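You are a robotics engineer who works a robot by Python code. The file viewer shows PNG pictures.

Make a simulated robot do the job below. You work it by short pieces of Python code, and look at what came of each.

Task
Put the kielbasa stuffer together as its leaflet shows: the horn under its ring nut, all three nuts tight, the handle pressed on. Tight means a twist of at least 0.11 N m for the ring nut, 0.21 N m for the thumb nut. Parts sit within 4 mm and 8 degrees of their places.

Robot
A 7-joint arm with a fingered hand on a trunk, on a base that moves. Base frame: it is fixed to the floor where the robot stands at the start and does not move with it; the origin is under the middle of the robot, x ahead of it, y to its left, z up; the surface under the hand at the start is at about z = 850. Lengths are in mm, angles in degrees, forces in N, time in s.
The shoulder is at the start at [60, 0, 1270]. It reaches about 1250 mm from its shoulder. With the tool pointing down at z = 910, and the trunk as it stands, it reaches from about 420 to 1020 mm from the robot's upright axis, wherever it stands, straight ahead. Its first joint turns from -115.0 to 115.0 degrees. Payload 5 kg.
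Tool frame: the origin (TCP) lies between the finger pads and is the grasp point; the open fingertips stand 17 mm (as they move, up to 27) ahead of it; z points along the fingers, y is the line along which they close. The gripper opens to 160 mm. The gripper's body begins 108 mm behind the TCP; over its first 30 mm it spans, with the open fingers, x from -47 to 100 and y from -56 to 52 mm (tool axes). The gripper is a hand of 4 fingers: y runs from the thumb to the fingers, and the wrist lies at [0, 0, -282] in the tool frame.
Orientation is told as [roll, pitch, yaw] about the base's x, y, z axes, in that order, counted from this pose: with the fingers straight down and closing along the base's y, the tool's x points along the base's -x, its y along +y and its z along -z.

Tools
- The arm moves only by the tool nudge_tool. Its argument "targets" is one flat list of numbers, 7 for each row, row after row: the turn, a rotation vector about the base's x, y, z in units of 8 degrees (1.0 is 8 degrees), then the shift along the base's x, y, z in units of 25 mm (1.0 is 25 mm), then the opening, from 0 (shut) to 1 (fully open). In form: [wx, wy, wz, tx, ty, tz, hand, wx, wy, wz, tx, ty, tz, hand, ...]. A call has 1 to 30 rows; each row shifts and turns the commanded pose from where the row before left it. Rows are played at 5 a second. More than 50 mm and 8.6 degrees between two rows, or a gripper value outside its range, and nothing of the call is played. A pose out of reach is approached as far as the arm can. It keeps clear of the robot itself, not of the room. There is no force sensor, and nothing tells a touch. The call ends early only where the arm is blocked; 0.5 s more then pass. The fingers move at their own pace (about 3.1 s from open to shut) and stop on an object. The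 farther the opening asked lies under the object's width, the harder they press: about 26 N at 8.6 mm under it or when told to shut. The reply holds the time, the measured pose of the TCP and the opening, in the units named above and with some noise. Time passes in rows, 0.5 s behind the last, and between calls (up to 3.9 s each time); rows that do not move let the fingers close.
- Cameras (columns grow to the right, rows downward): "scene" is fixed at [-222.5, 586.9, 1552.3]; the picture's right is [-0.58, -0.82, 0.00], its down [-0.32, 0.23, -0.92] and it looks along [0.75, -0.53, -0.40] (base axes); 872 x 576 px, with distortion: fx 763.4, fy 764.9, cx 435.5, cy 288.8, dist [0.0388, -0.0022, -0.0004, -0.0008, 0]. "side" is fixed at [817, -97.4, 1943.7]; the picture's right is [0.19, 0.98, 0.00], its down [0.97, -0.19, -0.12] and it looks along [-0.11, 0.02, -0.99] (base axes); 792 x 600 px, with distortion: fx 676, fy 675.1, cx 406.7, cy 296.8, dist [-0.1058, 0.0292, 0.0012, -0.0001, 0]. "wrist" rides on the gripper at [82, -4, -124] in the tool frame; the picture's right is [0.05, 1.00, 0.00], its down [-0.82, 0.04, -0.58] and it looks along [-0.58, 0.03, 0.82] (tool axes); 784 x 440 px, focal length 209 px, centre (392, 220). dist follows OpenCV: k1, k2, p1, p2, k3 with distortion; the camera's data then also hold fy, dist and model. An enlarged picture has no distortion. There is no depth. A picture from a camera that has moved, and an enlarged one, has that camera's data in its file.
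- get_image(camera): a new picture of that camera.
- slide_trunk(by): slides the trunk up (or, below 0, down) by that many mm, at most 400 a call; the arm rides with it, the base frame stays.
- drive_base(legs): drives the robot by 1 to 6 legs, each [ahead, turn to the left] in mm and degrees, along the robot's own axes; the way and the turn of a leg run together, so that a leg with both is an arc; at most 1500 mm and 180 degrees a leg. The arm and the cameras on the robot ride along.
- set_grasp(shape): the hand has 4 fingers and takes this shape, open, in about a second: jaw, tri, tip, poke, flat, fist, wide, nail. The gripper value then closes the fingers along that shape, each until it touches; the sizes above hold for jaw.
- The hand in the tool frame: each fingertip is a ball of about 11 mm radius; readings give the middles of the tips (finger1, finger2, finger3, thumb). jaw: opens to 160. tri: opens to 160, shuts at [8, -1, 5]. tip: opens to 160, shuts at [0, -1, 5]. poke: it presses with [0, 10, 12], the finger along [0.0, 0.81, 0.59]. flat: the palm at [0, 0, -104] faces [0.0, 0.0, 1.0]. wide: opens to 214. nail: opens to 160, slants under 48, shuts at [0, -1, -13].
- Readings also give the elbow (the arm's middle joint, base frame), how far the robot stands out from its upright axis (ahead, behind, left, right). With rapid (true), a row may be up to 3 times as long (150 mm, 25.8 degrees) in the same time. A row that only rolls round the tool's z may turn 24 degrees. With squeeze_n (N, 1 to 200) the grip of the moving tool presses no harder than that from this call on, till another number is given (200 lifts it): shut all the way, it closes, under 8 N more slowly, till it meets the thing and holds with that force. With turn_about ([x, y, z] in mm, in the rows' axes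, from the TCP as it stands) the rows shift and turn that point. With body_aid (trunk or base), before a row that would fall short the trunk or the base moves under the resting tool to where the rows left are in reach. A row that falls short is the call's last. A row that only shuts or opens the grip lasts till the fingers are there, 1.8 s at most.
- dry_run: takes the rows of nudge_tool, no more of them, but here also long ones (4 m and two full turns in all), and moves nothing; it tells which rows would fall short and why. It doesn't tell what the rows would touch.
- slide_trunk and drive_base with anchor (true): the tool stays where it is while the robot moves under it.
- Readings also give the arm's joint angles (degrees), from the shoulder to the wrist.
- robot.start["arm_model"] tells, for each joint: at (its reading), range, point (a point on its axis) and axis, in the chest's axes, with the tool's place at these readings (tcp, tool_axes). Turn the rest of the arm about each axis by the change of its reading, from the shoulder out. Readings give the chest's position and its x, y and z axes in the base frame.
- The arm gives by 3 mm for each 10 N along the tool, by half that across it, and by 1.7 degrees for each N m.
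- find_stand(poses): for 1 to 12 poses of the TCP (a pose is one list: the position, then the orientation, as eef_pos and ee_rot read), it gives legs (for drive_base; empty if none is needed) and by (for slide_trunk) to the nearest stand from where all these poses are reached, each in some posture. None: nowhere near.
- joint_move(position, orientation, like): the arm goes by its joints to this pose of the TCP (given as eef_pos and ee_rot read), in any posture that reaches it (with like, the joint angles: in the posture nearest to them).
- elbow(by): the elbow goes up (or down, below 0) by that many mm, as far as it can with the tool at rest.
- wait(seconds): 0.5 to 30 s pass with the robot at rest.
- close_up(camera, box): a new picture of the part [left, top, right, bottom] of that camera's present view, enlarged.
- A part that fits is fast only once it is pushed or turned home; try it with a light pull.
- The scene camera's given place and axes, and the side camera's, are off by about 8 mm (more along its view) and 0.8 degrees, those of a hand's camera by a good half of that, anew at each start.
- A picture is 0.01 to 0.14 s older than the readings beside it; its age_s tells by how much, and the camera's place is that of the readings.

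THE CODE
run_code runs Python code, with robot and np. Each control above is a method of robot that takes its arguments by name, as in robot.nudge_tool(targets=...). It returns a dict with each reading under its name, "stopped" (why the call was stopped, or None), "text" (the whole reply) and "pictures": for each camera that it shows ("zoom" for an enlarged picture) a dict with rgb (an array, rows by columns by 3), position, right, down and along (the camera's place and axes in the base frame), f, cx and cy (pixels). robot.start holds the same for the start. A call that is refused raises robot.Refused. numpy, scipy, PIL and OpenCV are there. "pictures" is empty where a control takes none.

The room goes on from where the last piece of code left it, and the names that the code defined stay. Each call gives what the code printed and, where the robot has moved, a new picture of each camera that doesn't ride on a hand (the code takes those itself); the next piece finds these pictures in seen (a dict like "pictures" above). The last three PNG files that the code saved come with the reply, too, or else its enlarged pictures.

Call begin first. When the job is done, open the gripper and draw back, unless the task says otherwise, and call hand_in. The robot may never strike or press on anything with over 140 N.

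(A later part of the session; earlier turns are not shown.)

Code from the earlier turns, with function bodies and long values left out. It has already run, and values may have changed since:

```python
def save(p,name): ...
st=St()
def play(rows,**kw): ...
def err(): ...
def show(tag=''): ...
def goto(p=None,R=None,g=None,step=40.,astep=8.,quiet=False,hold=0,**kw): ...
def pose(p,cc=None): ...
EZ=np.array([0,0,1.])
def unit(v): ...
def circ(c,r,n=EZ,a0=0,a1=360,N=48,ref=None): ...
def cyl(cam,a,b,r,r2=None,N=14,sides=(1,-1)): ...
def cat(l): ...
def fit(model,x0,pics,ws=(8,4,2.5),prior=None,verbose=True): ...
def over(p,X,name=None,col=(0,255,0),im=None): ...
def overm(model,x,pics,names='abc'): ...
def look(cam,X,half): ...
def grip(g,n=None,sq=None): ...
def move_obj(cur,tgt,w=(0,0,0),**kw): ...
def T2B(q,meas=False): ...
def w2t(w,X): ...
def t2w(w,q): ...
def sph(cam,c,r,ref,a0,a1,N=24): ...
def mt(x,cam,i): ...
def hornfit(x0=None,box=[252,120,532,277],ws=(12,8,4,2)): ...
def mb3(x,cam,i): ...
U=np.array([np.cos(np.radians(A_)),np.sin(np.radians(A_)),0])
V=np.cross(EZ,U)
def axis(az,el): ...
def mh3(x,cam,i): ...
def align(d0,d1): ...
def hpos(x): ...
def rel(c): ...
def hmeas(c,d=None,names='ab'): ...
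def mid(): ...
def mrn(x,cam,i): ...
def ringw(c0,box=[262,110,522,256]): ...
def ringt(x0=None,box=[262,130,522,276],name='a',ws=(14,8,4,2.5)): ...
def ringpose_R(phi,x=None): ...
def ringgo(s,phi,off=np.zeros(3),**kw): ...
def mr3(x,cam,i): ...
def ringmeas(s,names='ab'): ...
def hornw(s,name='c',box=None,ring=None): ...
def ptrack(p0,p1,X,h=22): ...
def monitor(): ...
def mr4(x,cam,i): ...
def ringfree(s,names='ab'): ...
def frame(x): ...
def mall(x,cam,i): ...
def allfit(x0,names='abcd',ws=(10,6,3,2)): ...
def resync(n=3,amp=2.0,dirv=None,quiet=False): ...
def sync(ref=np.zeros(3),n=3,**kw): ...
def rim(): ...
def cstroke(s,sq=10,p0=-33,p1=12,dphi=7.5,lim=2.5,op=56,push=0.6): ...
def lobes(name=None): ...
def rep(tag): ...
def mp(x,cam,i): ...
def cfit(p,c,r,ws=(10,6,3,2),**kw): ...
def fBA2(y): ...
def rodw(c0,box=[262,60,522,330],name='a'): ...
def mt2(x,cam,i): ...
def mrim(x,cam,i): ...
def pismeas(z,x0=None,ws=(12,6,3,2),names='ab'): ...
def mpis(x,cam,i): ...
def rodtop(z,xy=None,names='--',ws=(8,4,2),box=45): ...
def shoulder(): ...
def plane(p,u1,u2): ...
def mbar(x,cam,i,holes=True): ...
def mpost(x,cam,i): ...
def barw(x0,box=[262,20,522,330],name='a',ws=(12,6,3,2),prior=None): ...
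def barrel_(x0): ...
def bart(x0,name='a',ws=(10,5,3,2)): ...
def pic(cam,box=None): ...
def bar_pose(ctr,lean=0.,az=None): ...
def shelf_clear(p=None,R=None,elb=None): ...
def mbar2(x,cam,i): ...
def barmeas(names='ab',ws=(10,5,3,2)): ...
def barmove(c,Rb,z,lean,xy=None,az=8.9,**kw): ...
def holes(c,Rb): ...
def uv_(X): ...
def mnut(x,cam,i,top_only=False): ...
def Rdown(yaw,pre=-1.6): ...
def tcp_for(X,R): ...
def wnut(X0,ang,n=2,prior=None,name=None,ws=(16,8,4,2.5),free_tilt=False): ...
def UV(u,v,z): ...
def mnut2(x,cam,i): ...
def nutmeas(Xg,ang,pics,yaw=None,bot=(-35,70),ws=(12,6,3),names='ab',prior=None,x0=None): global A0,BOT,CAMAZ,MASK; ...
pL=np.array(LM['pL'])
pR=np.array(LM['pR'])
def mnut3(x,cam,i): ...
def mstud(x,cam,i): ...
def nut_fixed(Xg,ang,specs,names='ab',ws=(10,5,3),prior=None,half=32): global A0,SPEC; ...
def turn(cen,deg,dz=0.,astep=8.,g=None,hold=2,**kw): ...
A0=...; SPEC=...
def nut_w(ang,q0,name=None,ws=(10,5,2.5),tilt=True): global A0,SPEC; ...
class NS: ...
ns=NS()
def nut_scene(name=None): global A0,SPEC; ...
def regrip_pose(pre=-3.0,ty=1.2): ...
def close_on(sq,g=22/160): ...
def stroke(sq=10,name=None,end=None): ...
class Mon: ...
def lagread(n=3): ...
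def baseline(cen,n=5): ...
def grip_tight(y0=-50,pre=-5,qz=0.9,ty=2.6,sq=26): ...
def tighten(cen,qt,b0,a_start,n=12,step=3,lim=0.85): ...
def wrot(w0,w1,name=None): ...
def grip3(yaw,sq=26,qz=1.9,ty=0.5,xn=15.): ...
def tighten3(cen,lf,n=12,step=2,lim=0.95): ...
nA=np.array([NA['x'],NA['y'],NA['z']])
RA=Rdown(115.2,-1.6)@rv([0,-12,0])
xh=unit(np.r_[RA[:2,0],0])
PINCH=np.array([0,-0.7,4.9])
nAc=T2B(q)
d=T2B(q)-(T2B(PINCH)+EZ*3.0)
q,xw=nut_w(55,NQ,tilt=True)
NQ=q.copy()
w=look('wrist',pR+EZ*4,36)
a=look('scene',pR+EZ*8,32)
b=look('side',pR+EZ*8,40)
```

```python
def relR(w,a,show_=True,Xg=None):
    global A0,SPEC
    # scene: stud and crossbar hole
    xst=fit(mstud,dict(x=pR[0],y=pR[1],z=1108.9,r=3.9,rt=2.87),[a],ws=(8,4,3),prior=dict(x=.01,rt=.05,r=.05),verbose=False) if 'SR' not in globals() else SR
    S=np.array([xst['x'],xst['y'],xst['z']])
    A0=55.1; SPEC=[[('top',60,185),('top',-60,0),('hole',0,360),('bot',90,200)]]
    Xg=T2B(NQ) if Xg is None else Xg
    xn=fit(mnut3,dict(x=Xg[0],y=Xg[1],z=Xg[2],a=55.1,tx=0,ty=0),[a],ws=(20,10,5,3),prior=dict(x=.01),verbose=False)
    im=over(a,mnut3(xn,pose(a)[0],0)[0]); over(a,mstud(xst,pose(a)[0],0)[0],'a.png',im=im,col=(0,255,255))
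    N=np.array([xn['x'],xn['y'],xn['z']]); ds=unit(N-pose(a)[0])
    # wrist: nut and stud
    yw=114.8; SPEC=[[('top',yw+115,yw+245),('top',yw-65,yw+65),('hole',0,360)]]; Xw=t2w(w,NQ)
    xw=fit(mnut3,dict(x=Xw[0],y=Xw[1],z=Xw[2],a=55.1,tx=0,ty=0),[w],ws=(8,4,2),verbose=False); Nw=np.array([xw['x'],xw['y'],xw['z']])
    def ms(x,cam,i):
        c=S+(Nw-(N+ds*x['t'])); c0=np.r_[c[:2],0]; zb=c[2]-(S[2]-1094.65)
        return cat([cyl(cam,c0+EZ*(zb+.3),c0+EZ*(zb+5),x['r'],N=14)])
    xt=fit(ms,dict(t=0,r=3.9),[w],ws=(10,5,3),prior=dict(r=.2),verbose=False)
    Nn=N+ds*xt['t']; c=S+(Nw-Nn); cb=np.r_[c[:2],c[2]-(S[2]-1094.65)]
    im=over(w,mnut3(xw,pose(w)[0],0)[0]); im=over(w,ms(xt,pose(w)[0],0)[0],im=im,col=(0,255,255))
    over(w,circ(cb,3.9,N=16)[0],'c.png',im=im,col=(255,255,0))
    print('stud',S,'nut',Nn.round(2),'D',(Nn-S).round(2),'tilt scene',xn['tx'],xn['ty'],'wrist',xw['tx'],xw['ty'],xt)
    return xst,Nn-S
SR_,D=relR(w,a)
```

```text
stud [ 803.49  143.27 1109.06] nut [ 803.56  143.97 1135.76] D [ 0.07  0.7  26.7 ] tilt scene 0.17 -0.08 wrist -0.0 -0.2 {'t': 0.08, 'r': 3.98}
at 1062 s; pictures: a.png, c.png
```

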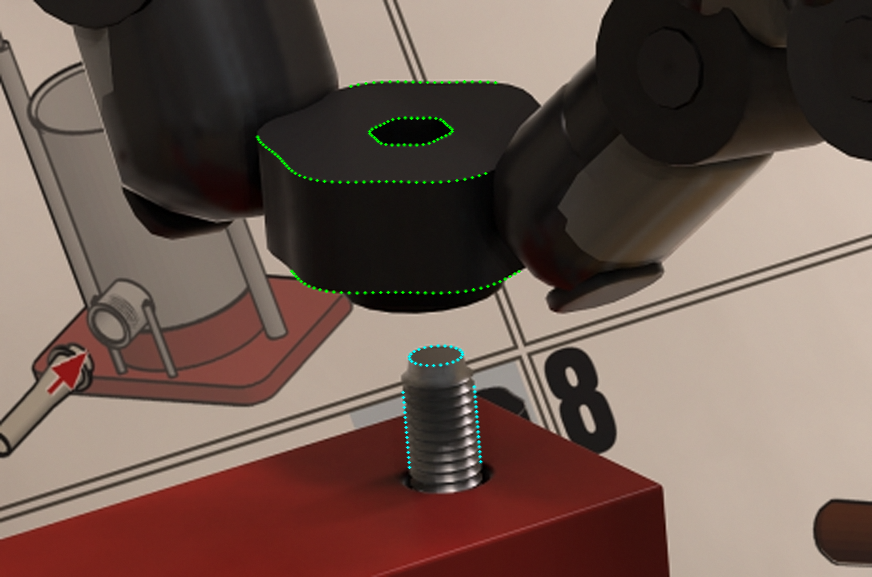

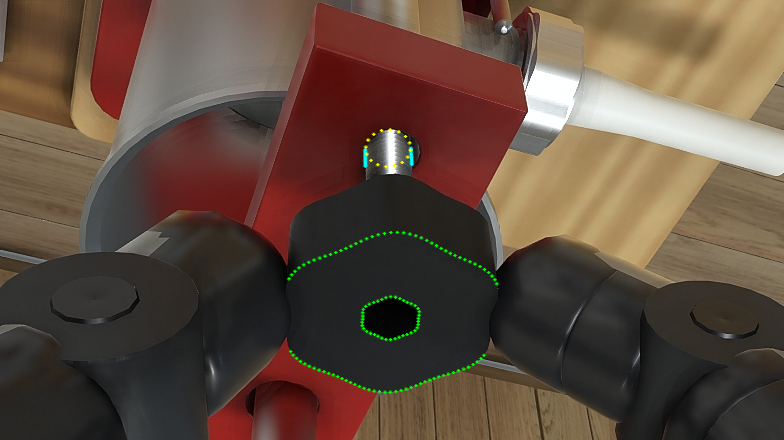

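```python
SR=SR_; SRv=np.array([SR['x'],SR['y'],SR['z']])
goto(st.p+np.array([-0.07,-0.7,-6.5]),step=4,hold=3,quiet=True)
zc=1135.76-6.5
def nutR_scene(zg,name='a'):
    global A0,SPEC
    a=look('scene',np.r_[pR[:2],1113],32); A0=55.1; SPEC=[[('top',60,185),('top',-60,0),('hole',0,360),('bot',90,200)]]
    xn=fit(mnut3,dict(x=SRv[0],y=SRv[1],z=zg,a=55.1,tx=0,ty=0),[a],ws=(14,8,4,3),prior=dict(x=.01),verbose=False); overm(mnut3,xn,[a],name); return xn
xn=nutR_scene(zc); print(zc,xn)
lat=unit(np.cross(EZ,pose(a)[0]-SRv)); dl=(np.array([xn['x'],xn['y'],0])-SRv)@lat; print('lateral',dl)
if abs(dl)>.25: goto(st.p-lat*dl,quiet=True)
for k in range(7):
    goto(st.p-EZ*1.8,step=3,hold=2,quiet=True); zc-=1.8
    xn=nutR_scene(xn['z']-1.2); print(round(zc,2),xn,st.r['opening'])
    if xn['z']-zc>1.3 or np.hypot(xn['tx'],xn['ty'])>3: break
w=look('wrist',pR+EZ*8,36); save(w,'c.png')
```

```text
1129.26 {'x': 803.49, 'y': 143.62, 'z': 1128.87, 'a': 55.27, 'tx': 0.04, 'ty': 0.32}
lateral -0.3213540469523626
1127.46 {'x': 803.49, 'y': 142.6, 'z': 1127.52, 'a': 55.46, 'tx': 0.02, 'ty': 0.31} 29.2
1125.66 {'x': 803.49, 'y': 143.02, 'z': 1125.78, 'a': 55.52, 'tx': 0.05, 'ty': 0.34} 29.2
1123.86 {'x': 803.49, 'y': 143.0, 'z': 1124.08, 'a': 55.67, 'tx': -0.24, 'ty': 0.24} 29.6
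1122.06 {'x': 803.49, 'y': 143.16, 'z': 1122.51, 'a': 55.52, 'tx': 0.04, 'ty': 0.45} 29.6
1120.26 {'x': 803.49, 'y': 142.64, 'z': 1120.17, 'a': 55.44, 'tx': 0.55, 'ty': 0.41} 29.6
1118.46 {'x': 803.49, 'y': 142.93, 'z': 1118.89, 'a': 55.52, 'tx': 0.3, 'ty': 0.42} 29.5
1116.66 {'x': 803.49, 'y': 143.31, 'z': 1117.95, 'a': 55.44, 'tx': 0.03, 'ty': 0.28} 29.5
at 1068 s; pictures: scene, side, a.png, c.png
```

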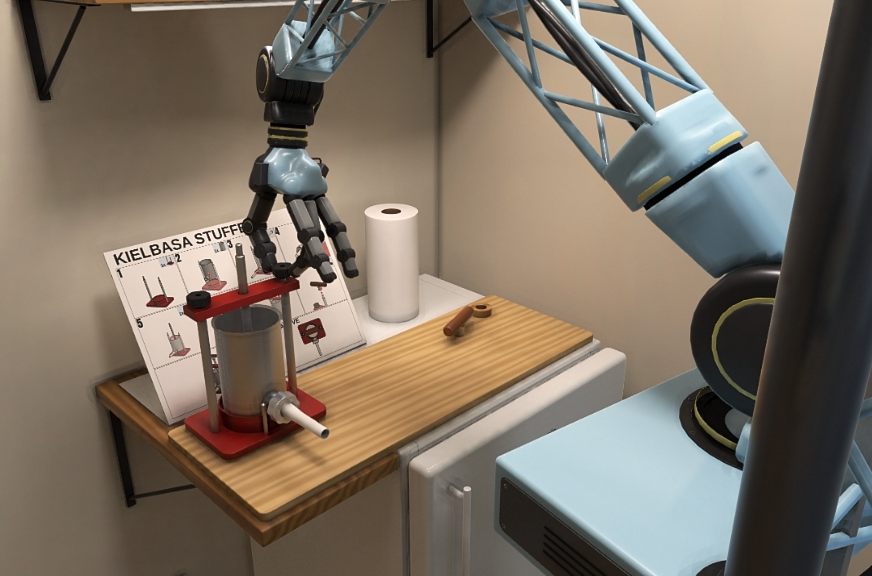

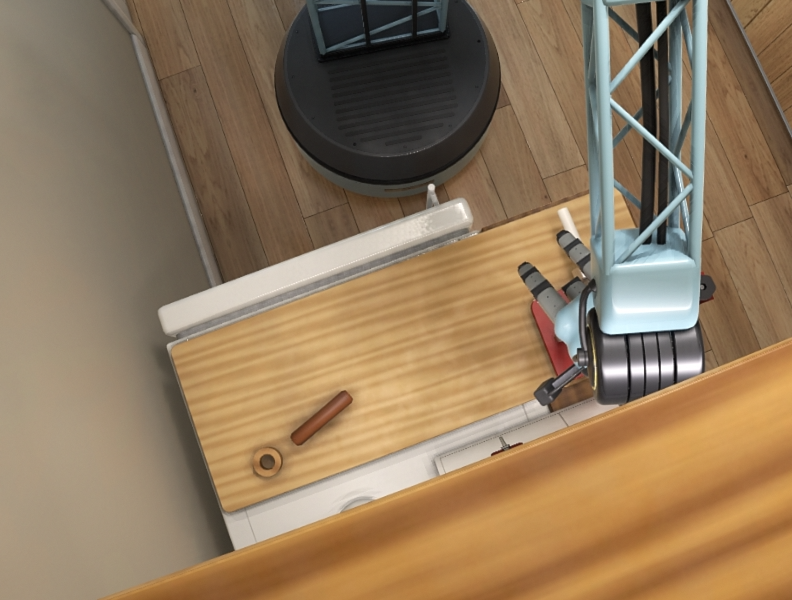

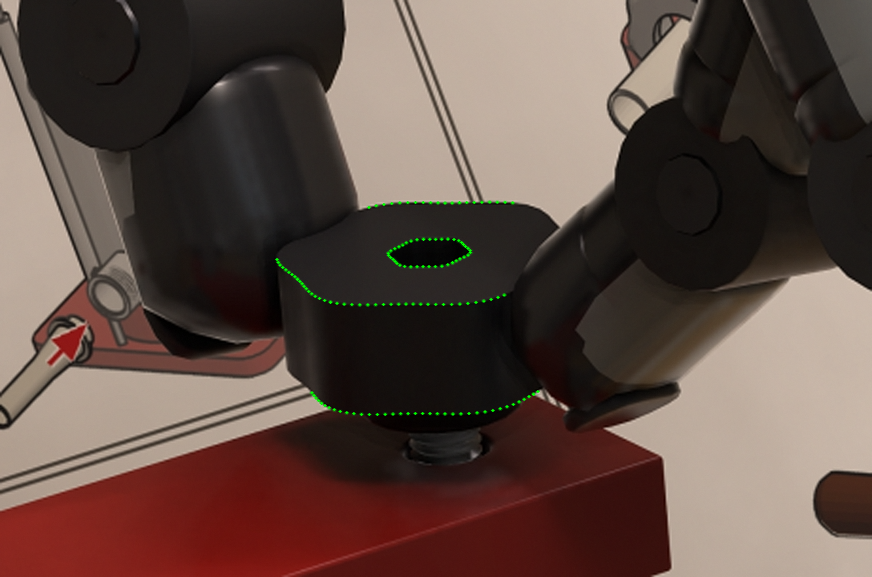

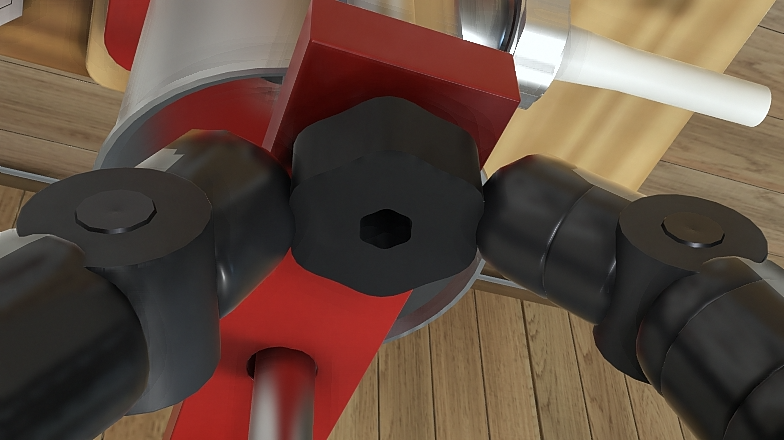

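```python
cenR=T2B(NQ)
turn(cenR,-35,dz=-0.2,astep=5); show()
play([[0,0,0,0,0,0,42/160]]*6)
xh2=unit(np.r_[st.R[:2,0],0])
goto(st.p+EZ*12+xh2*8,step=6,quiet=True)
goto(st.p+EZ*14+xh2*40,step=15,quiet=True)
goto(UV(-90,-290,1120),Rdown(100),step=35,quiet=True)
ns.xy=SRv[:2].copy(); ns.z=1117.8; ns.ang=20.5; ns.spec=[('top',0,360),('bot',100,220),('hole',0,360)]
xs=nut_scene('a'); print(xs)
st.r=robot.set_grasp(shape='jaw'); st.g=1.0
grip(40/160,n=5,sq=10)
turn(st.p.copy(),+180,astep=8.4); sync(); show()
```

```text
pos [ 803.4  140.6 1118.7] rpy [  1.7 -12.4  79.8] open 28.3 | err [-0.11 -0.2   0.37] [ 0.08 -0.11 -0.02] | J [-24.3  41.4 -27.6  87.9  36.3  58.4 172.6]
{'x': 803.49, 'y': 143.4, 'z': 1117.91, 'a': 37.28}
open 42.0 tips [[29.4, 30.4, 6.4], [0.4, 29.8, 5.9], [-29.3, 30.0, 5.8], [-0.2, -34.2, 4.1]]
free-air error (U,V,z) [-0.91  0.16  0.97] rot [ 0.07  0.1  -0.2 ]
 pos [ 747.8  -85.6 1121. ] rpy [  1.5   0.1 -80.3] open 42.0 | err [0.13 1.33 0.03] [ 0.03  0.01 -0.1 ] | J [ 15.6  32.8  10.6  98.   -6.9  48.5 -11.8]
at 1089 s; pictures: scene, side, a.png
```

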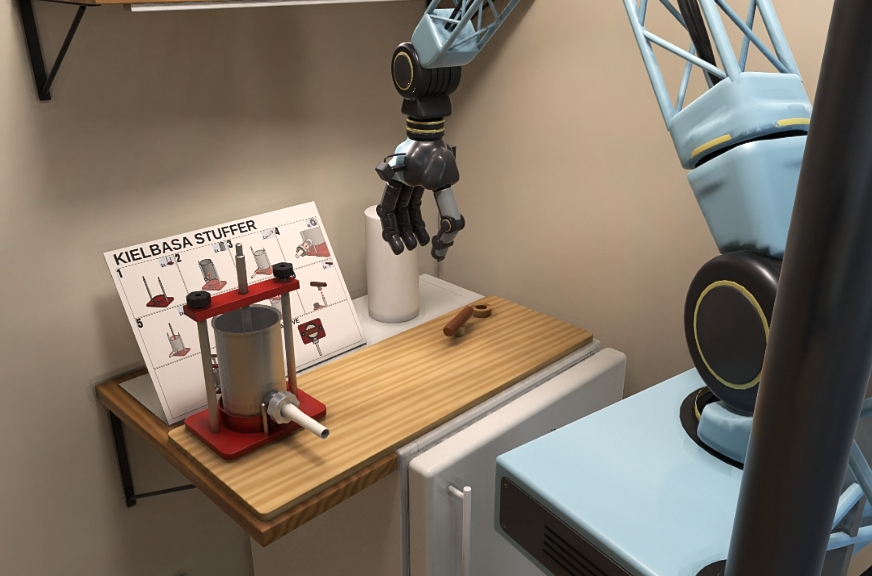

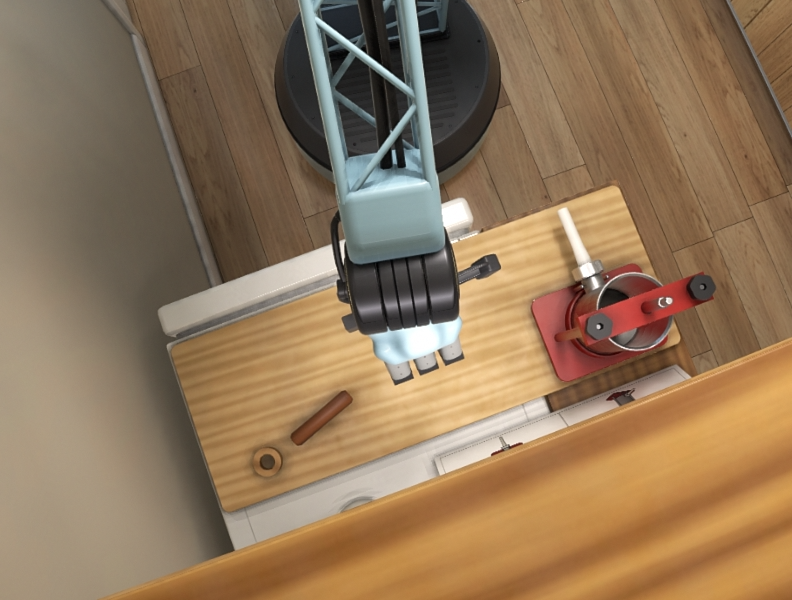

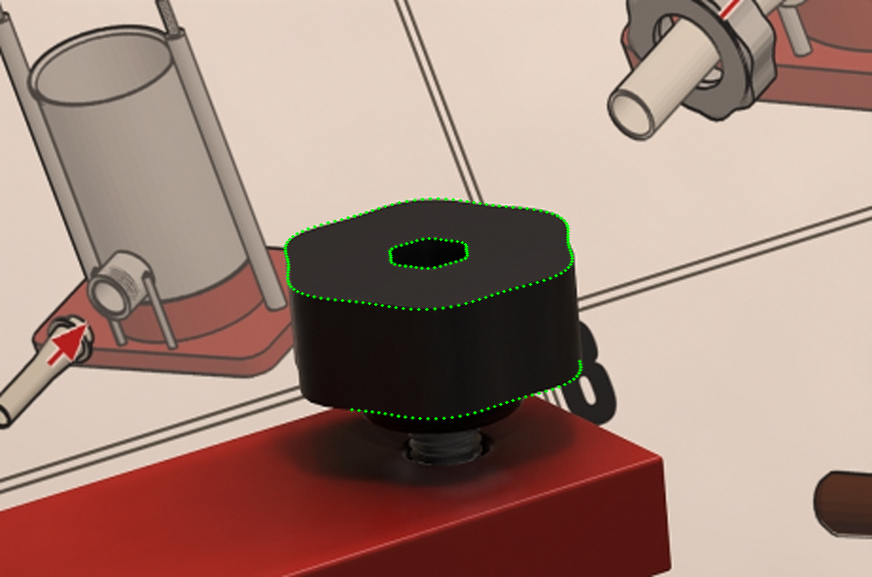

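```python
ns.ang=37.3; ns.z=1117.9; ns.tot=18; ns.y0=-78; ns.end=-123; ns.back=-61; ns.xy=np.array([803.49,143.4]); ns.spec=[('top',90,200),('top',0,90),('hole',0,360)]
R,qt,yaw=regrip_pose(); print(yaw)
cR=np.r_[ns.xy,1118.5]
goto(cR+EZ*28-V*70,R,step=35,quiet=True)
goto(cR+EZ*18,R,step=20,hold=2); print(shelf_clear())
q,xw=nut_w(ns.ang,st.R.T@(cR-st.p),tilt=False,name='c',ws=(20,10,5,2.5)); print(q,xw,T2B(q)); ns.q=q
for k in range(2):
    m=stroke(name='c')
print(shelf_clear(), st.r['elbow'])
```

```text
-82.69999999999999
 pos [ 805.  144. 1137.] rpy [  2.9   0.3 -82.7] open 42.0 | err [1.51 0.6  0.5 ] [0.28 0.14 0.  ] | J [-3.8 37.4 10.1 87.4 -7.6 52.9  9.1]
(56.2, 16.1)
[-0.61 -1.79 17.42] {'x': 804.17, 'y': 143.37, 'z': 1119.51, 'a': 39.41} [ 802.7   142.68 1119.01]
yaw -83 deg 40 corr [ 0.3 -0.4 -0. ] open 24.7/23.9 lag 0.20 (free -0.00,0.10) in-hand [-0.1  2.   0.6] moved 28.4 tot 46 scene y 143.32 z 1117.84
yaw -51 deg 72 corr [0.5 0.6 0.2] open 24.0/23.1 lag 0.10 (free -0.13,0.30) in-hand [-0.2  2.1  0.2] moved 71.3 tot 118 scene y 143.34 z 1117.59
(72.6, 18.4) [410.7, 8.8, 1634.3]
at 1111 s; pictures: scene, side, c.png, a.png
```

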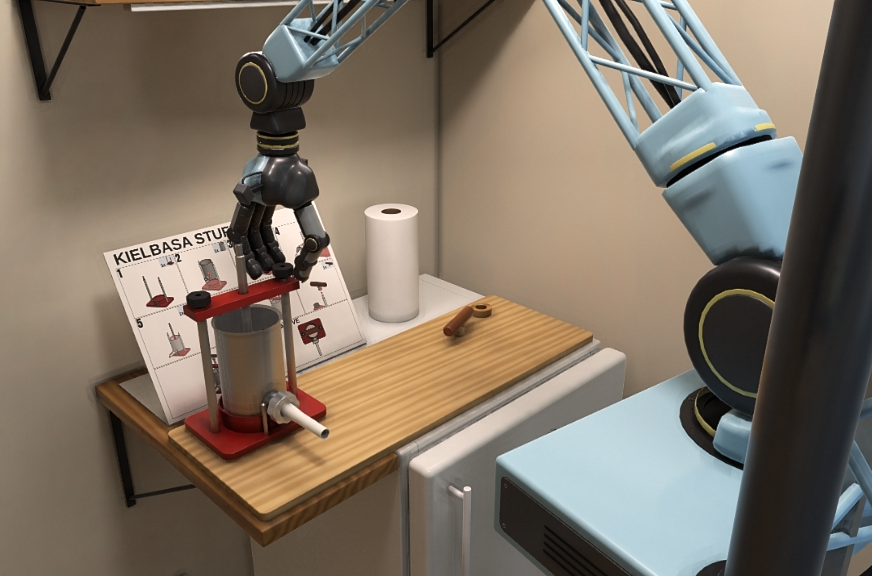

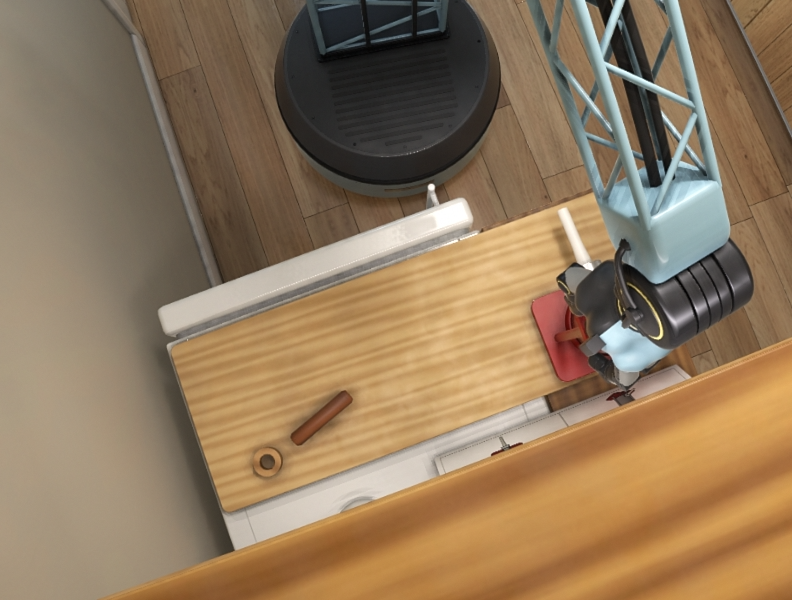

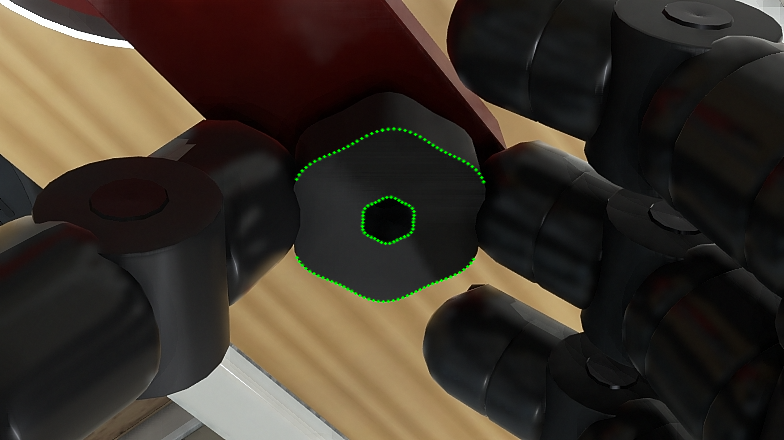

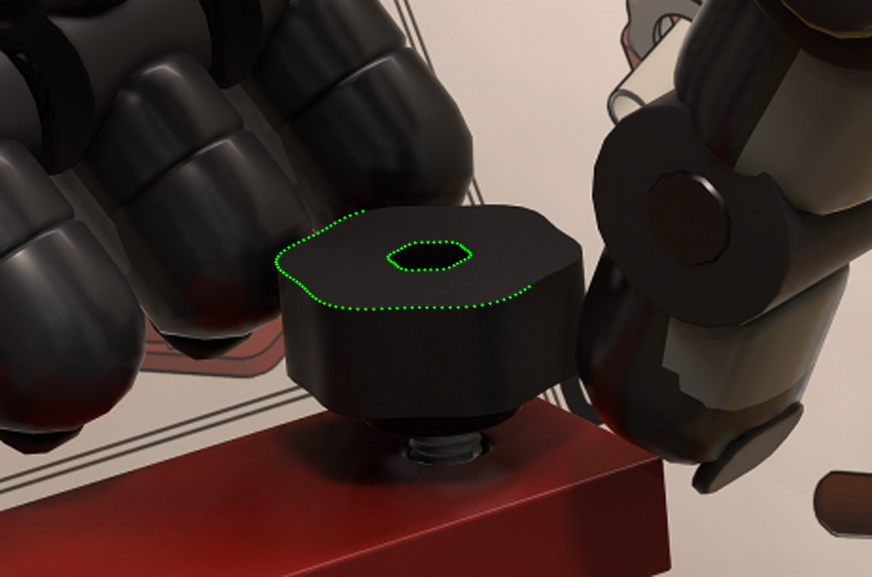

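```python
ns.z_seat=1113.1
def regrip_pose(pre=-3.0,ty=1.2):
    yaw=ns.y0+((ns.ang-ns.y0+30)%60-30)
    qz=float(np.clip(1114.9-ns.z,0.2,2.2))
    return Rdown(yaw,pre),np.array([0,ty,qz]),yaw
for k in range(11):
    m=stroke(name='c')
    if m>15: break
sync(); print(shelf_clear(), st.r['elbow'])
```

```text
yaw -62 deg 61 corr [-0.  -0.9  0.7] open 24.3/23.1 lag -0.00 (free 0.24,0.10) in-hand [0.3 1.5 1.5] moved 55.9 tot 174 scene y 143.34 z 1117.4
yaw -58 deg 65 corr [-0.3 -0.4  0.6] open 26.4/25.3 lag 0.20 (free -0.05,0.20) in-hand [0.1 2.2 0.8] moved 62.8 tot 236 scene y 143.34 z 1117.2
yaw -61 deg 62 corr [ 0.3 -0.3 -0.3] open 26.1/24.6 lag 0.10 (free 0.22,0.10) in-hand [-0.5  1.3  0.6] moved 61.7 tot 298 scene y 143.35 z 1116.98
yaw -63 deg 60 corr [ 0.7  0.1 -0.7] open 24.6/24.6 lag 0.30 (free 0.24,0.10) in-hand [ 0.3  1.5 -0. ] moved 56.7 tot 355 scene y 143.35 z 1116.79
yaw -59 deg 64 corr [0.4 0.8 0.1] open 26.6/24.6 lag 0.40 (free -0.19,0.10) in-hand [-0.5  2.   1.1] moved 60.8 tot 416 scene y 143.36 z 1116.58
yaw -60 deg 63 corr [-0.2  0.5  0.6] open 25.3/25.0 lag 0.20 (free -0.06,0.30) in-hand [-0.2  1.6  0.7] moved 62.1 tot 478 scene y 143.35 z 1116.36
yaw -62 deg 61 corr [-0.3  0.1 -0.2] open 24.0/22.6 lag 0.30 (free 0.11,0.10) in-hand [-1.2  1.5  0.8] moved 54.4 tot 532 scene y 143.36 z 1116.18
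yaw -57 deg 66 corr [ 0.1 -0.7  0.5] open 23.6/23.9 lag 0.00 (free -0.19,0.40) in-hand [0.2 1.6 1.3] moved 63.9 tot 596 scene y 143.37 z 1115.97
yaw -61 deg 62 corr [ 0.1 -0.1 -0.1] open 24.0/23.2 lag -0.10 (free -0.23,0.20) in-hand [-0.6  1.4  0.7] moved 61.9 tot 658 scene y 143.38 z 1115.76
yaw -62 deg 60 corr [-0.7 -0.1  0. ] open 23.6/23.7 lag 0.30 (free 0.10,0.20) in-hand [0.5 1.8 0.7] moved 52.0 tot 710 scene y 143.38 z 1115.57
yaw -54 deg 69 corr [-0.1  0.3  0.1] open 23.7/24.4 lag 0.40 (free 0.36,0.10) in-hand [0.1 1.4 0.7] moved 65.9 tot 776 scene y 143.38 z 1115.35
free-air error (U,V,z) [-0.15 -2.55  2.52] rot [ 0.05  0.34 -0.1 ]
(73.2, 18.5) [411.7, 7.5, 1630.8]
at 1219 s; pictures: scene, side, c.png, a.png
```

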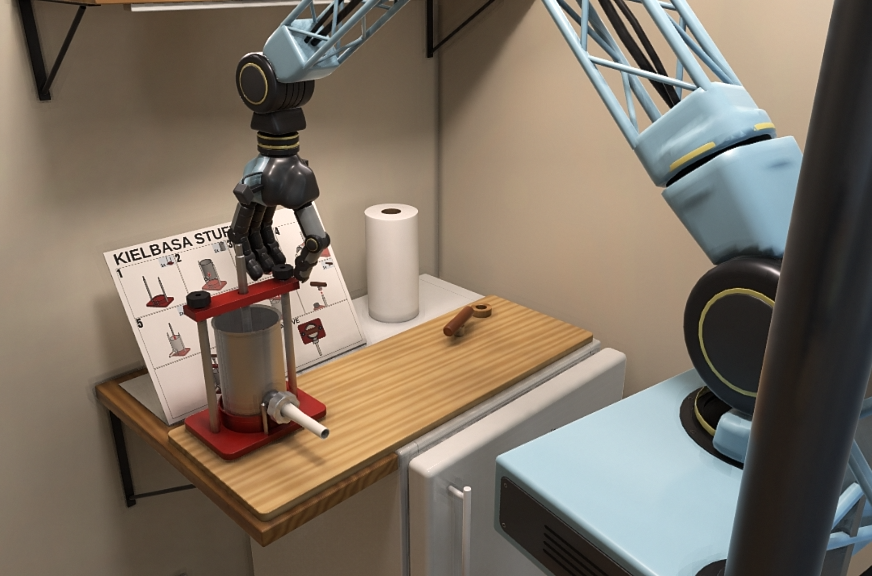

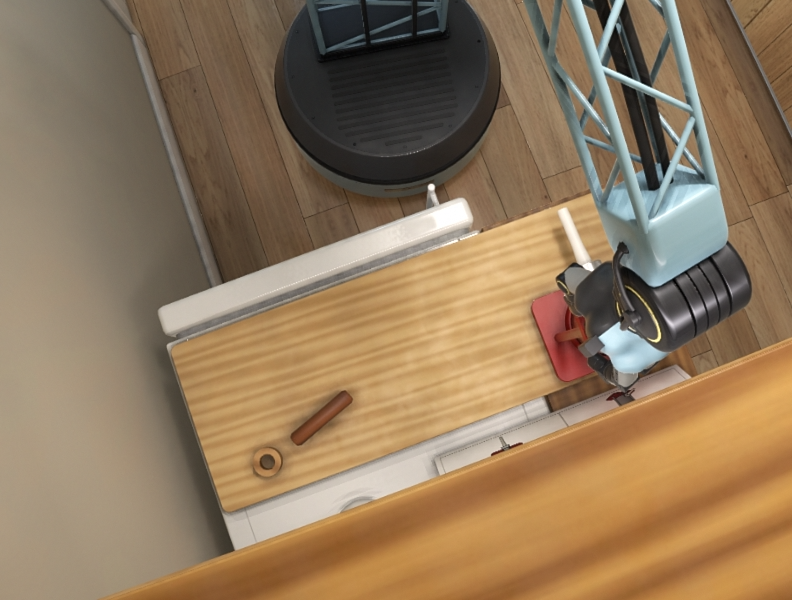

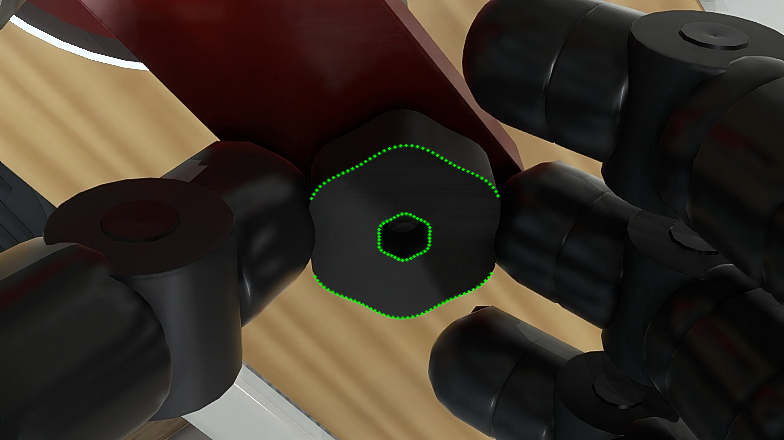

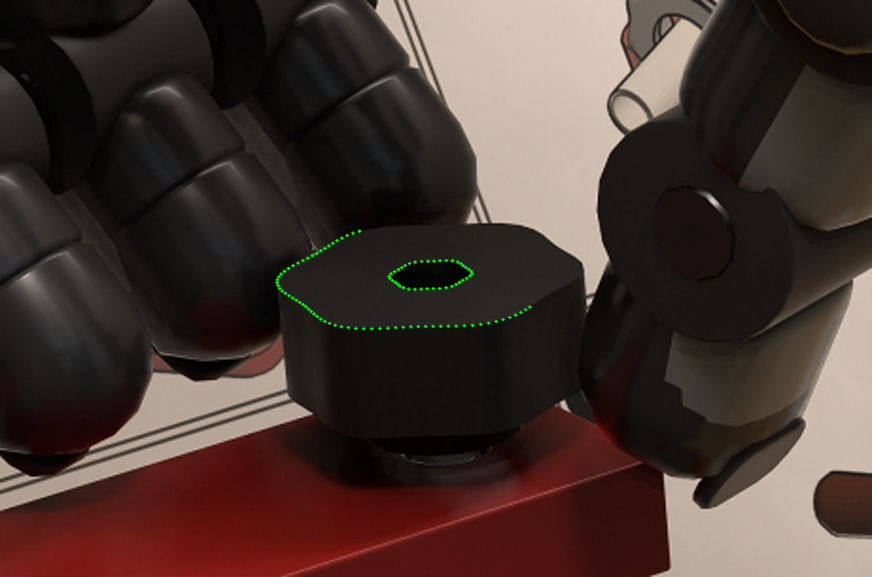

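```python
for k in range(12):
    z0=ns.z; m=stroke(name='c')
    if abs(m)>14 or z0-ns.z<0.1: break
sync(); print(shelf_clear(), st.r['elbow'], ns.ang)
```

```text
yaw -60 deg 63 corr [-0.  -0.3 -0.4] open 24.2/24.3 lag 0.20 (free 0.12,0.40) in-hand [0.7 1.8 0.4] moved 62.4 tot 838 scene y 143.4 z 1115.13
yaw -63 deg 60 corr [ 0.9 -0.1 -0.5] open 23.5/24.3 lag 0.50 (free 0.35,0.30) in-hand [ 0.   1.2 -0. ] moved 56.6 tot 895 scene y 143.39 z 1114.94
yaw -59 deg 64 corr [0.4 0.1 0.5] open 25.0/24.3 lag 0.10 (free 0.06,0.20) in-hand [-0.3  1.7  0.6] moved 61.8 tot 956 scene y 143.4 z 1114.74
yaw -61 deg 62 corr [0.5 0.1 0.3] open 23.8/24.5 lag 0.20 (free 0.23,0.30) in-hand [0.6 1.3 1. ] moved 61.5 tot 1018 scene y 143.41 z 1114.52
yaw -63 deg 60 corr [-0.3  0.4 -0.4] open 23.2/24.1 lag 0.40 (free 0.41,0.30) in-hand [-0.2  1.8  0.5] moved 56.8 tot 1075 scene y 143.41 z 1114.33
yaw -59 deg 64 corr [-0.3 -1.   0.1] open 24.2/24.3 lag 0.40 (free 0.45,0.30) in-hand [-0.3  1.8  0.8] moved 61.7 tot 1136 scene y 143.4 z 1114.11
yaw -61 deg 62 corr [-0.7 -0.2  0.6] open 25.7/23.8 lag 0.30 (free 0.45,0.30) in-hand [0.2 1.6 1.5] moved 61.7 tot 1198 scene y 143.42 z 1113.9
yaw -63 deg 60 corr [ 0.2  0.2 -0.3] open 24.2/23.6 lag 0.30 (free 0.15,0.40) in-hand [-1.1  1.4  1.2] moved 53.8 tot 1252 scene y 143.41 z 1113.72
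yaw -57 deg 66 corr [-0.6 -0.4  0.4] open 24.8/23.9 lag 0.30 (free 0.03,0.40) in-hand [-0.4  2.6  2.2] moved 64.2 tot 1316 scene y 143.42 z 1113.5
yaw -61 deg 62 corr [-0.2  0.3 -0.4] open 23.5/23.9 lag 0.60 (free 0.08,0.40) in-hand [2.2 2.6 0.8] moved 68.7 tot 1385 scene y 143.43 z 1113.27
yaw -70 deg 53 corr [-1.3 -0.2  0.6] open 24.7/20.9 lag 0.40 (free 0.31,0.40) in-hand [0.2 1.7 2.9] moved 45.9 tot 1431 scene y 143.42 z 1113.14
yaw -55 deg 68 corr [-0.5 -0.  -0.4] open 26.4/24.1 lag 0.40 (free 0.48,0.30) in-hand [0.7 1.  1.9] moved 38.7 tot 1469 scene y 143.44 z 1113.06
free-air error (U,V,z) [-0.08 -4.49  2.11] rot [-0.21 -0.29  0.4 ]
(75.5, 18.3) [410.9, 10.2, 1631.3] 25.92
at 1338 s; pictures: scene, side, c.png, a.png
```

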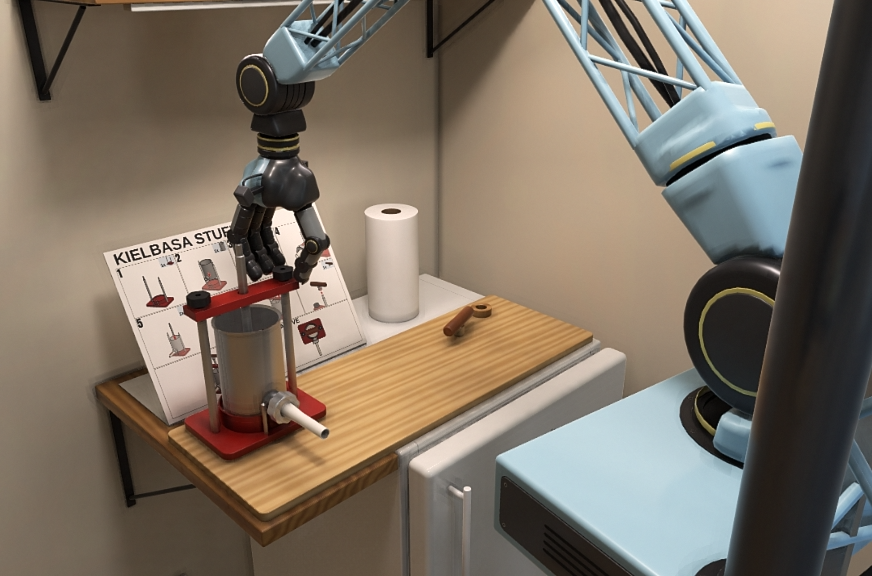

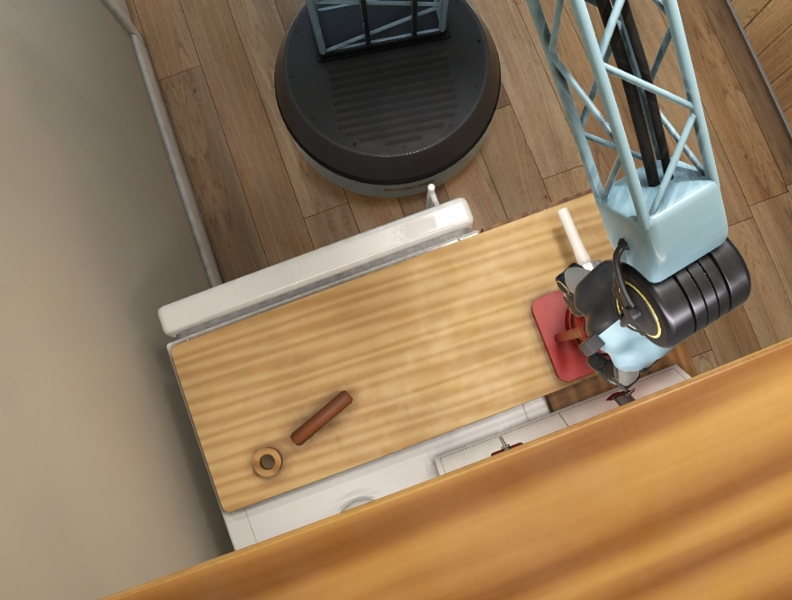

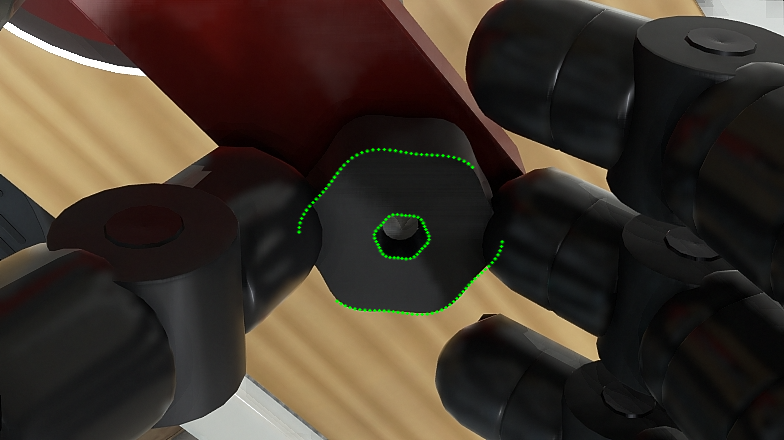

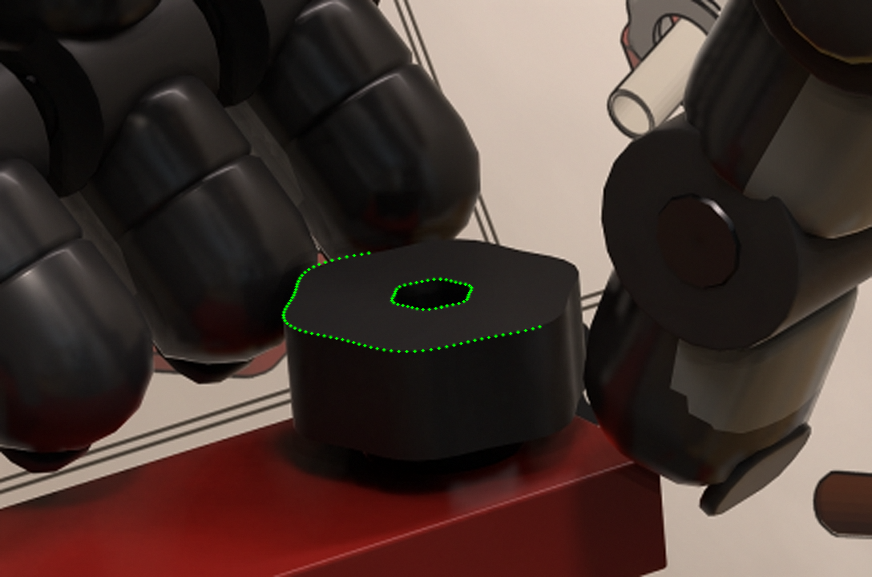

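```python
mon_=Mon('scene',pL+EZ*0)
cen,qt,wf,lf=grip3(-57)
ns.spec=[('top',105,190),('bot',105,190),('hole',0,360)]
wp=tighten3(cen,lf,n=12,step=3,lim=0.95)
w=look('wrist',cen,36); save(w,'c.png')
```

```text
hover q [-1.28 -0.08  4.54] 25.61
gripped 14.8 [[30.1, 19.6, 5.9], [-0.6, 17.4, 5.9], [-30.4, 6.2, 2.1], [0.6, -16.1, 2.7]] lag -0.00017473600389913968 (array([-0.18, -0.01, -0.21, -0.05,  0.07, -0.12]), 173, 0.19) (array([0., 0.]), 1.0)
hand 3 nut 0.4 z 1113.03 y 143.45 lag read 0.30 cam 0.48 open 14.7 (array([0., 0.]), 1.0)
hand 6 nut 1.4 z 1113.03 y 143.45 lag read 0.50 cam 0.56 open 14.6 (array([0., 0.]), 1.0)
hand 9 nut 3.9 z 1113.03 y 143.46 lag read 0.80 cam 0.84 open 14.4 (array([0., 0.]), 1.0)
hand 12 nut 6.5 z 1113.02 y 143.46 lag read 0.70 cam 0.72 open 14.3 (array([0., 0.]), 1.0)
hand 15 nut 9.6 z 1113.01 y 143.47 lag read 0.60 cam 0.69 open 13.8 (array([0., 0.]), 1.0)
hand 18 nut 12.4 z 1113.01 y 143.48 lag read 0.50 cam 0.65 open 13.7 (array([0., 0.]), 1.0)
hand 21 nut 15.3 z 1113.01 y 143.47 lag read 0.50 cam 0.55 open 13.6 (array([0., 0.]), 1.0)
hand 24 nut 17.9 z 1113.01 y 143.48 lag read 0.50 cam 0.65 open 13.4 (array([0., 0.]), 1.0)
hand 27 nut 20.3 z 1113.01 y 143.49 lag read 0.40 cam 0.51 open 13.5 (array([0., 0.]), 1.0)
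hand 30 nut 23.1 z 1113.0 y 143.49 lag read 0.70 cam 0.80 open 13.5 (array([0., 0.]), 1.0)
hand 33 nut 25.6 z 1113.0 y 143.49 lag read 0.80 cam 0.85 open 13.5 (array([0., 0.]), 1.0)
hand 36 nut 28.4 z 1113.0 y 143.49 lag read 0.80 cam 0.95 open 13.5 (array([0., 0.]), 1.0)
at 1354 s; pictures: scene, side, b.png, a.png, c.png
```

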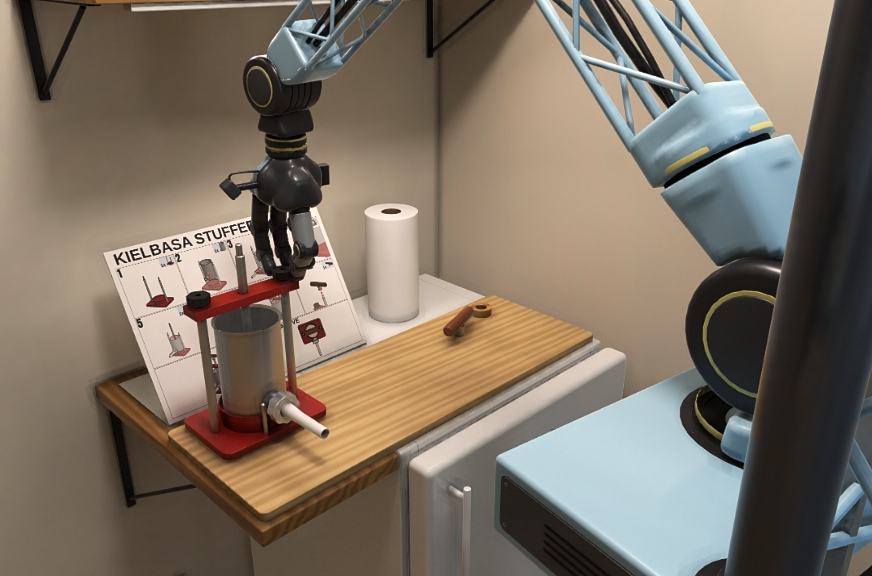

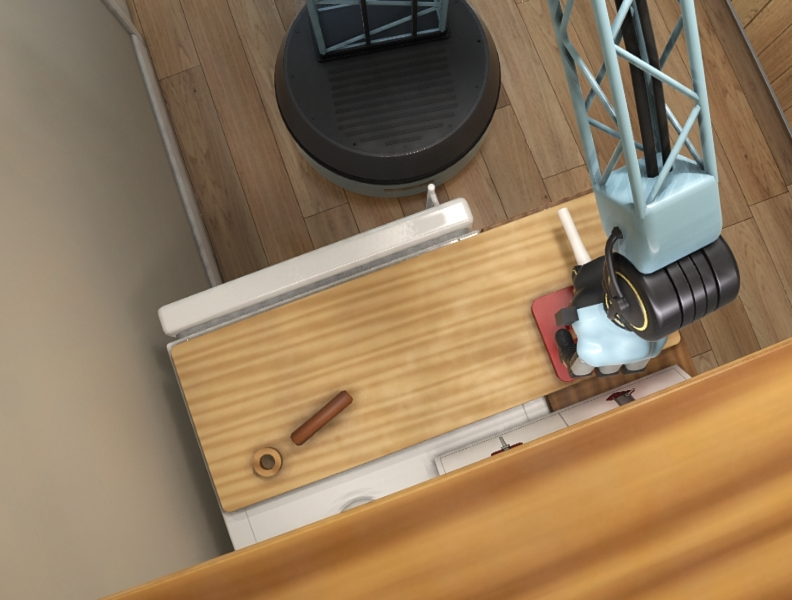

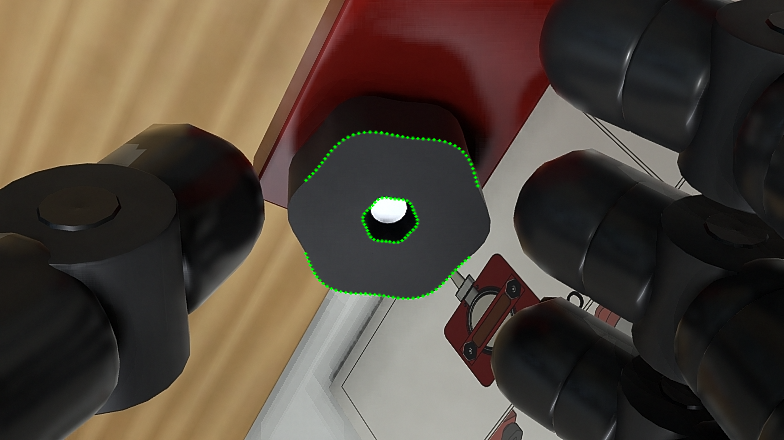

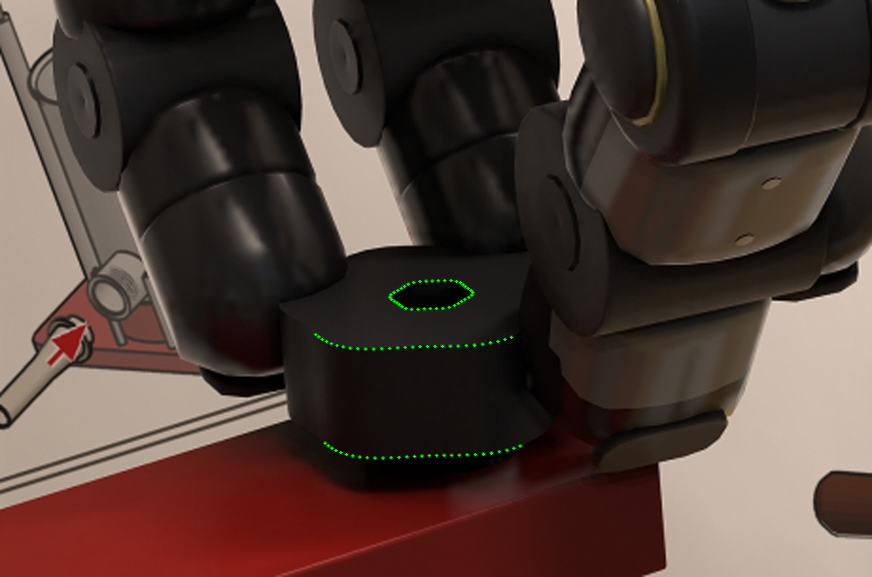

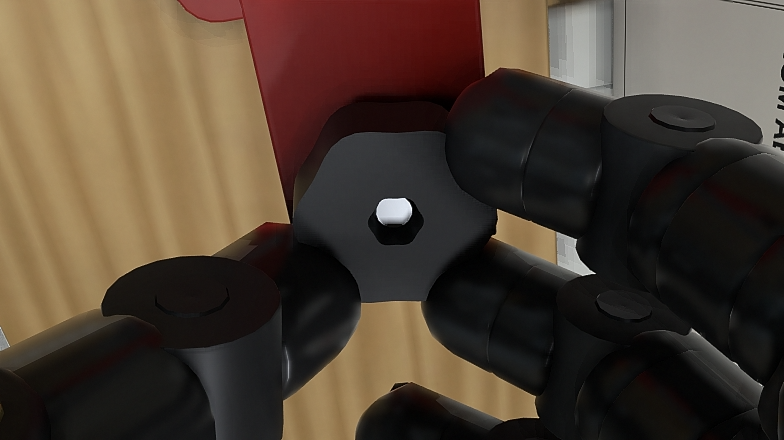

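```python
ns.spec=[('top',110,170),('bot',110,170),('hole',0,360)]
wp=tighten3(cen,lf,n=4,step=3,lim=1.25)
w0=pic('wrist'); l0=err()[1][2]
play([[0,0,0,0,0,0,36/160]]*8); w1=pic('wrist'); l1=err()[1][2]
print('springback read',l0-l1,'cam',wrot(w0,w1))
print(nut_scene('a'))
```

```text
hand 3 nut 2.0 z 1113.0 y 143.49 lag read 0.90 cam 0.06 open 13.5 (array([0., 0.]), 1.0)
hand 6 nut 4.5 z 1113.0 y 143.49 lag read 0.80 cam 0.01 open 12.5 (array([0., 0.]), 1.0)
hand 9 nut 8.4 z 1112.98 y 143.49 lag read 0.60 cam -0.25 open 12.4 (array([0., 0.]), 1.0)
hand 12 nut 10.2 z 1112.99 y 143.5 lag read 0.80 cam 0.08 open 12.4 (array([0., 0.]), 1.0)
springback read 0.599912428918975 cam (array([ 0.19, -0.12, -0.45,  1.33,  0.41,  0.06]), 383, 0.13)
{'x': 803.49, 'y': 143.49, 'z': 1113.02, 'a': -9.76}
at 1359 s; pictures: scene, side, a.png
```

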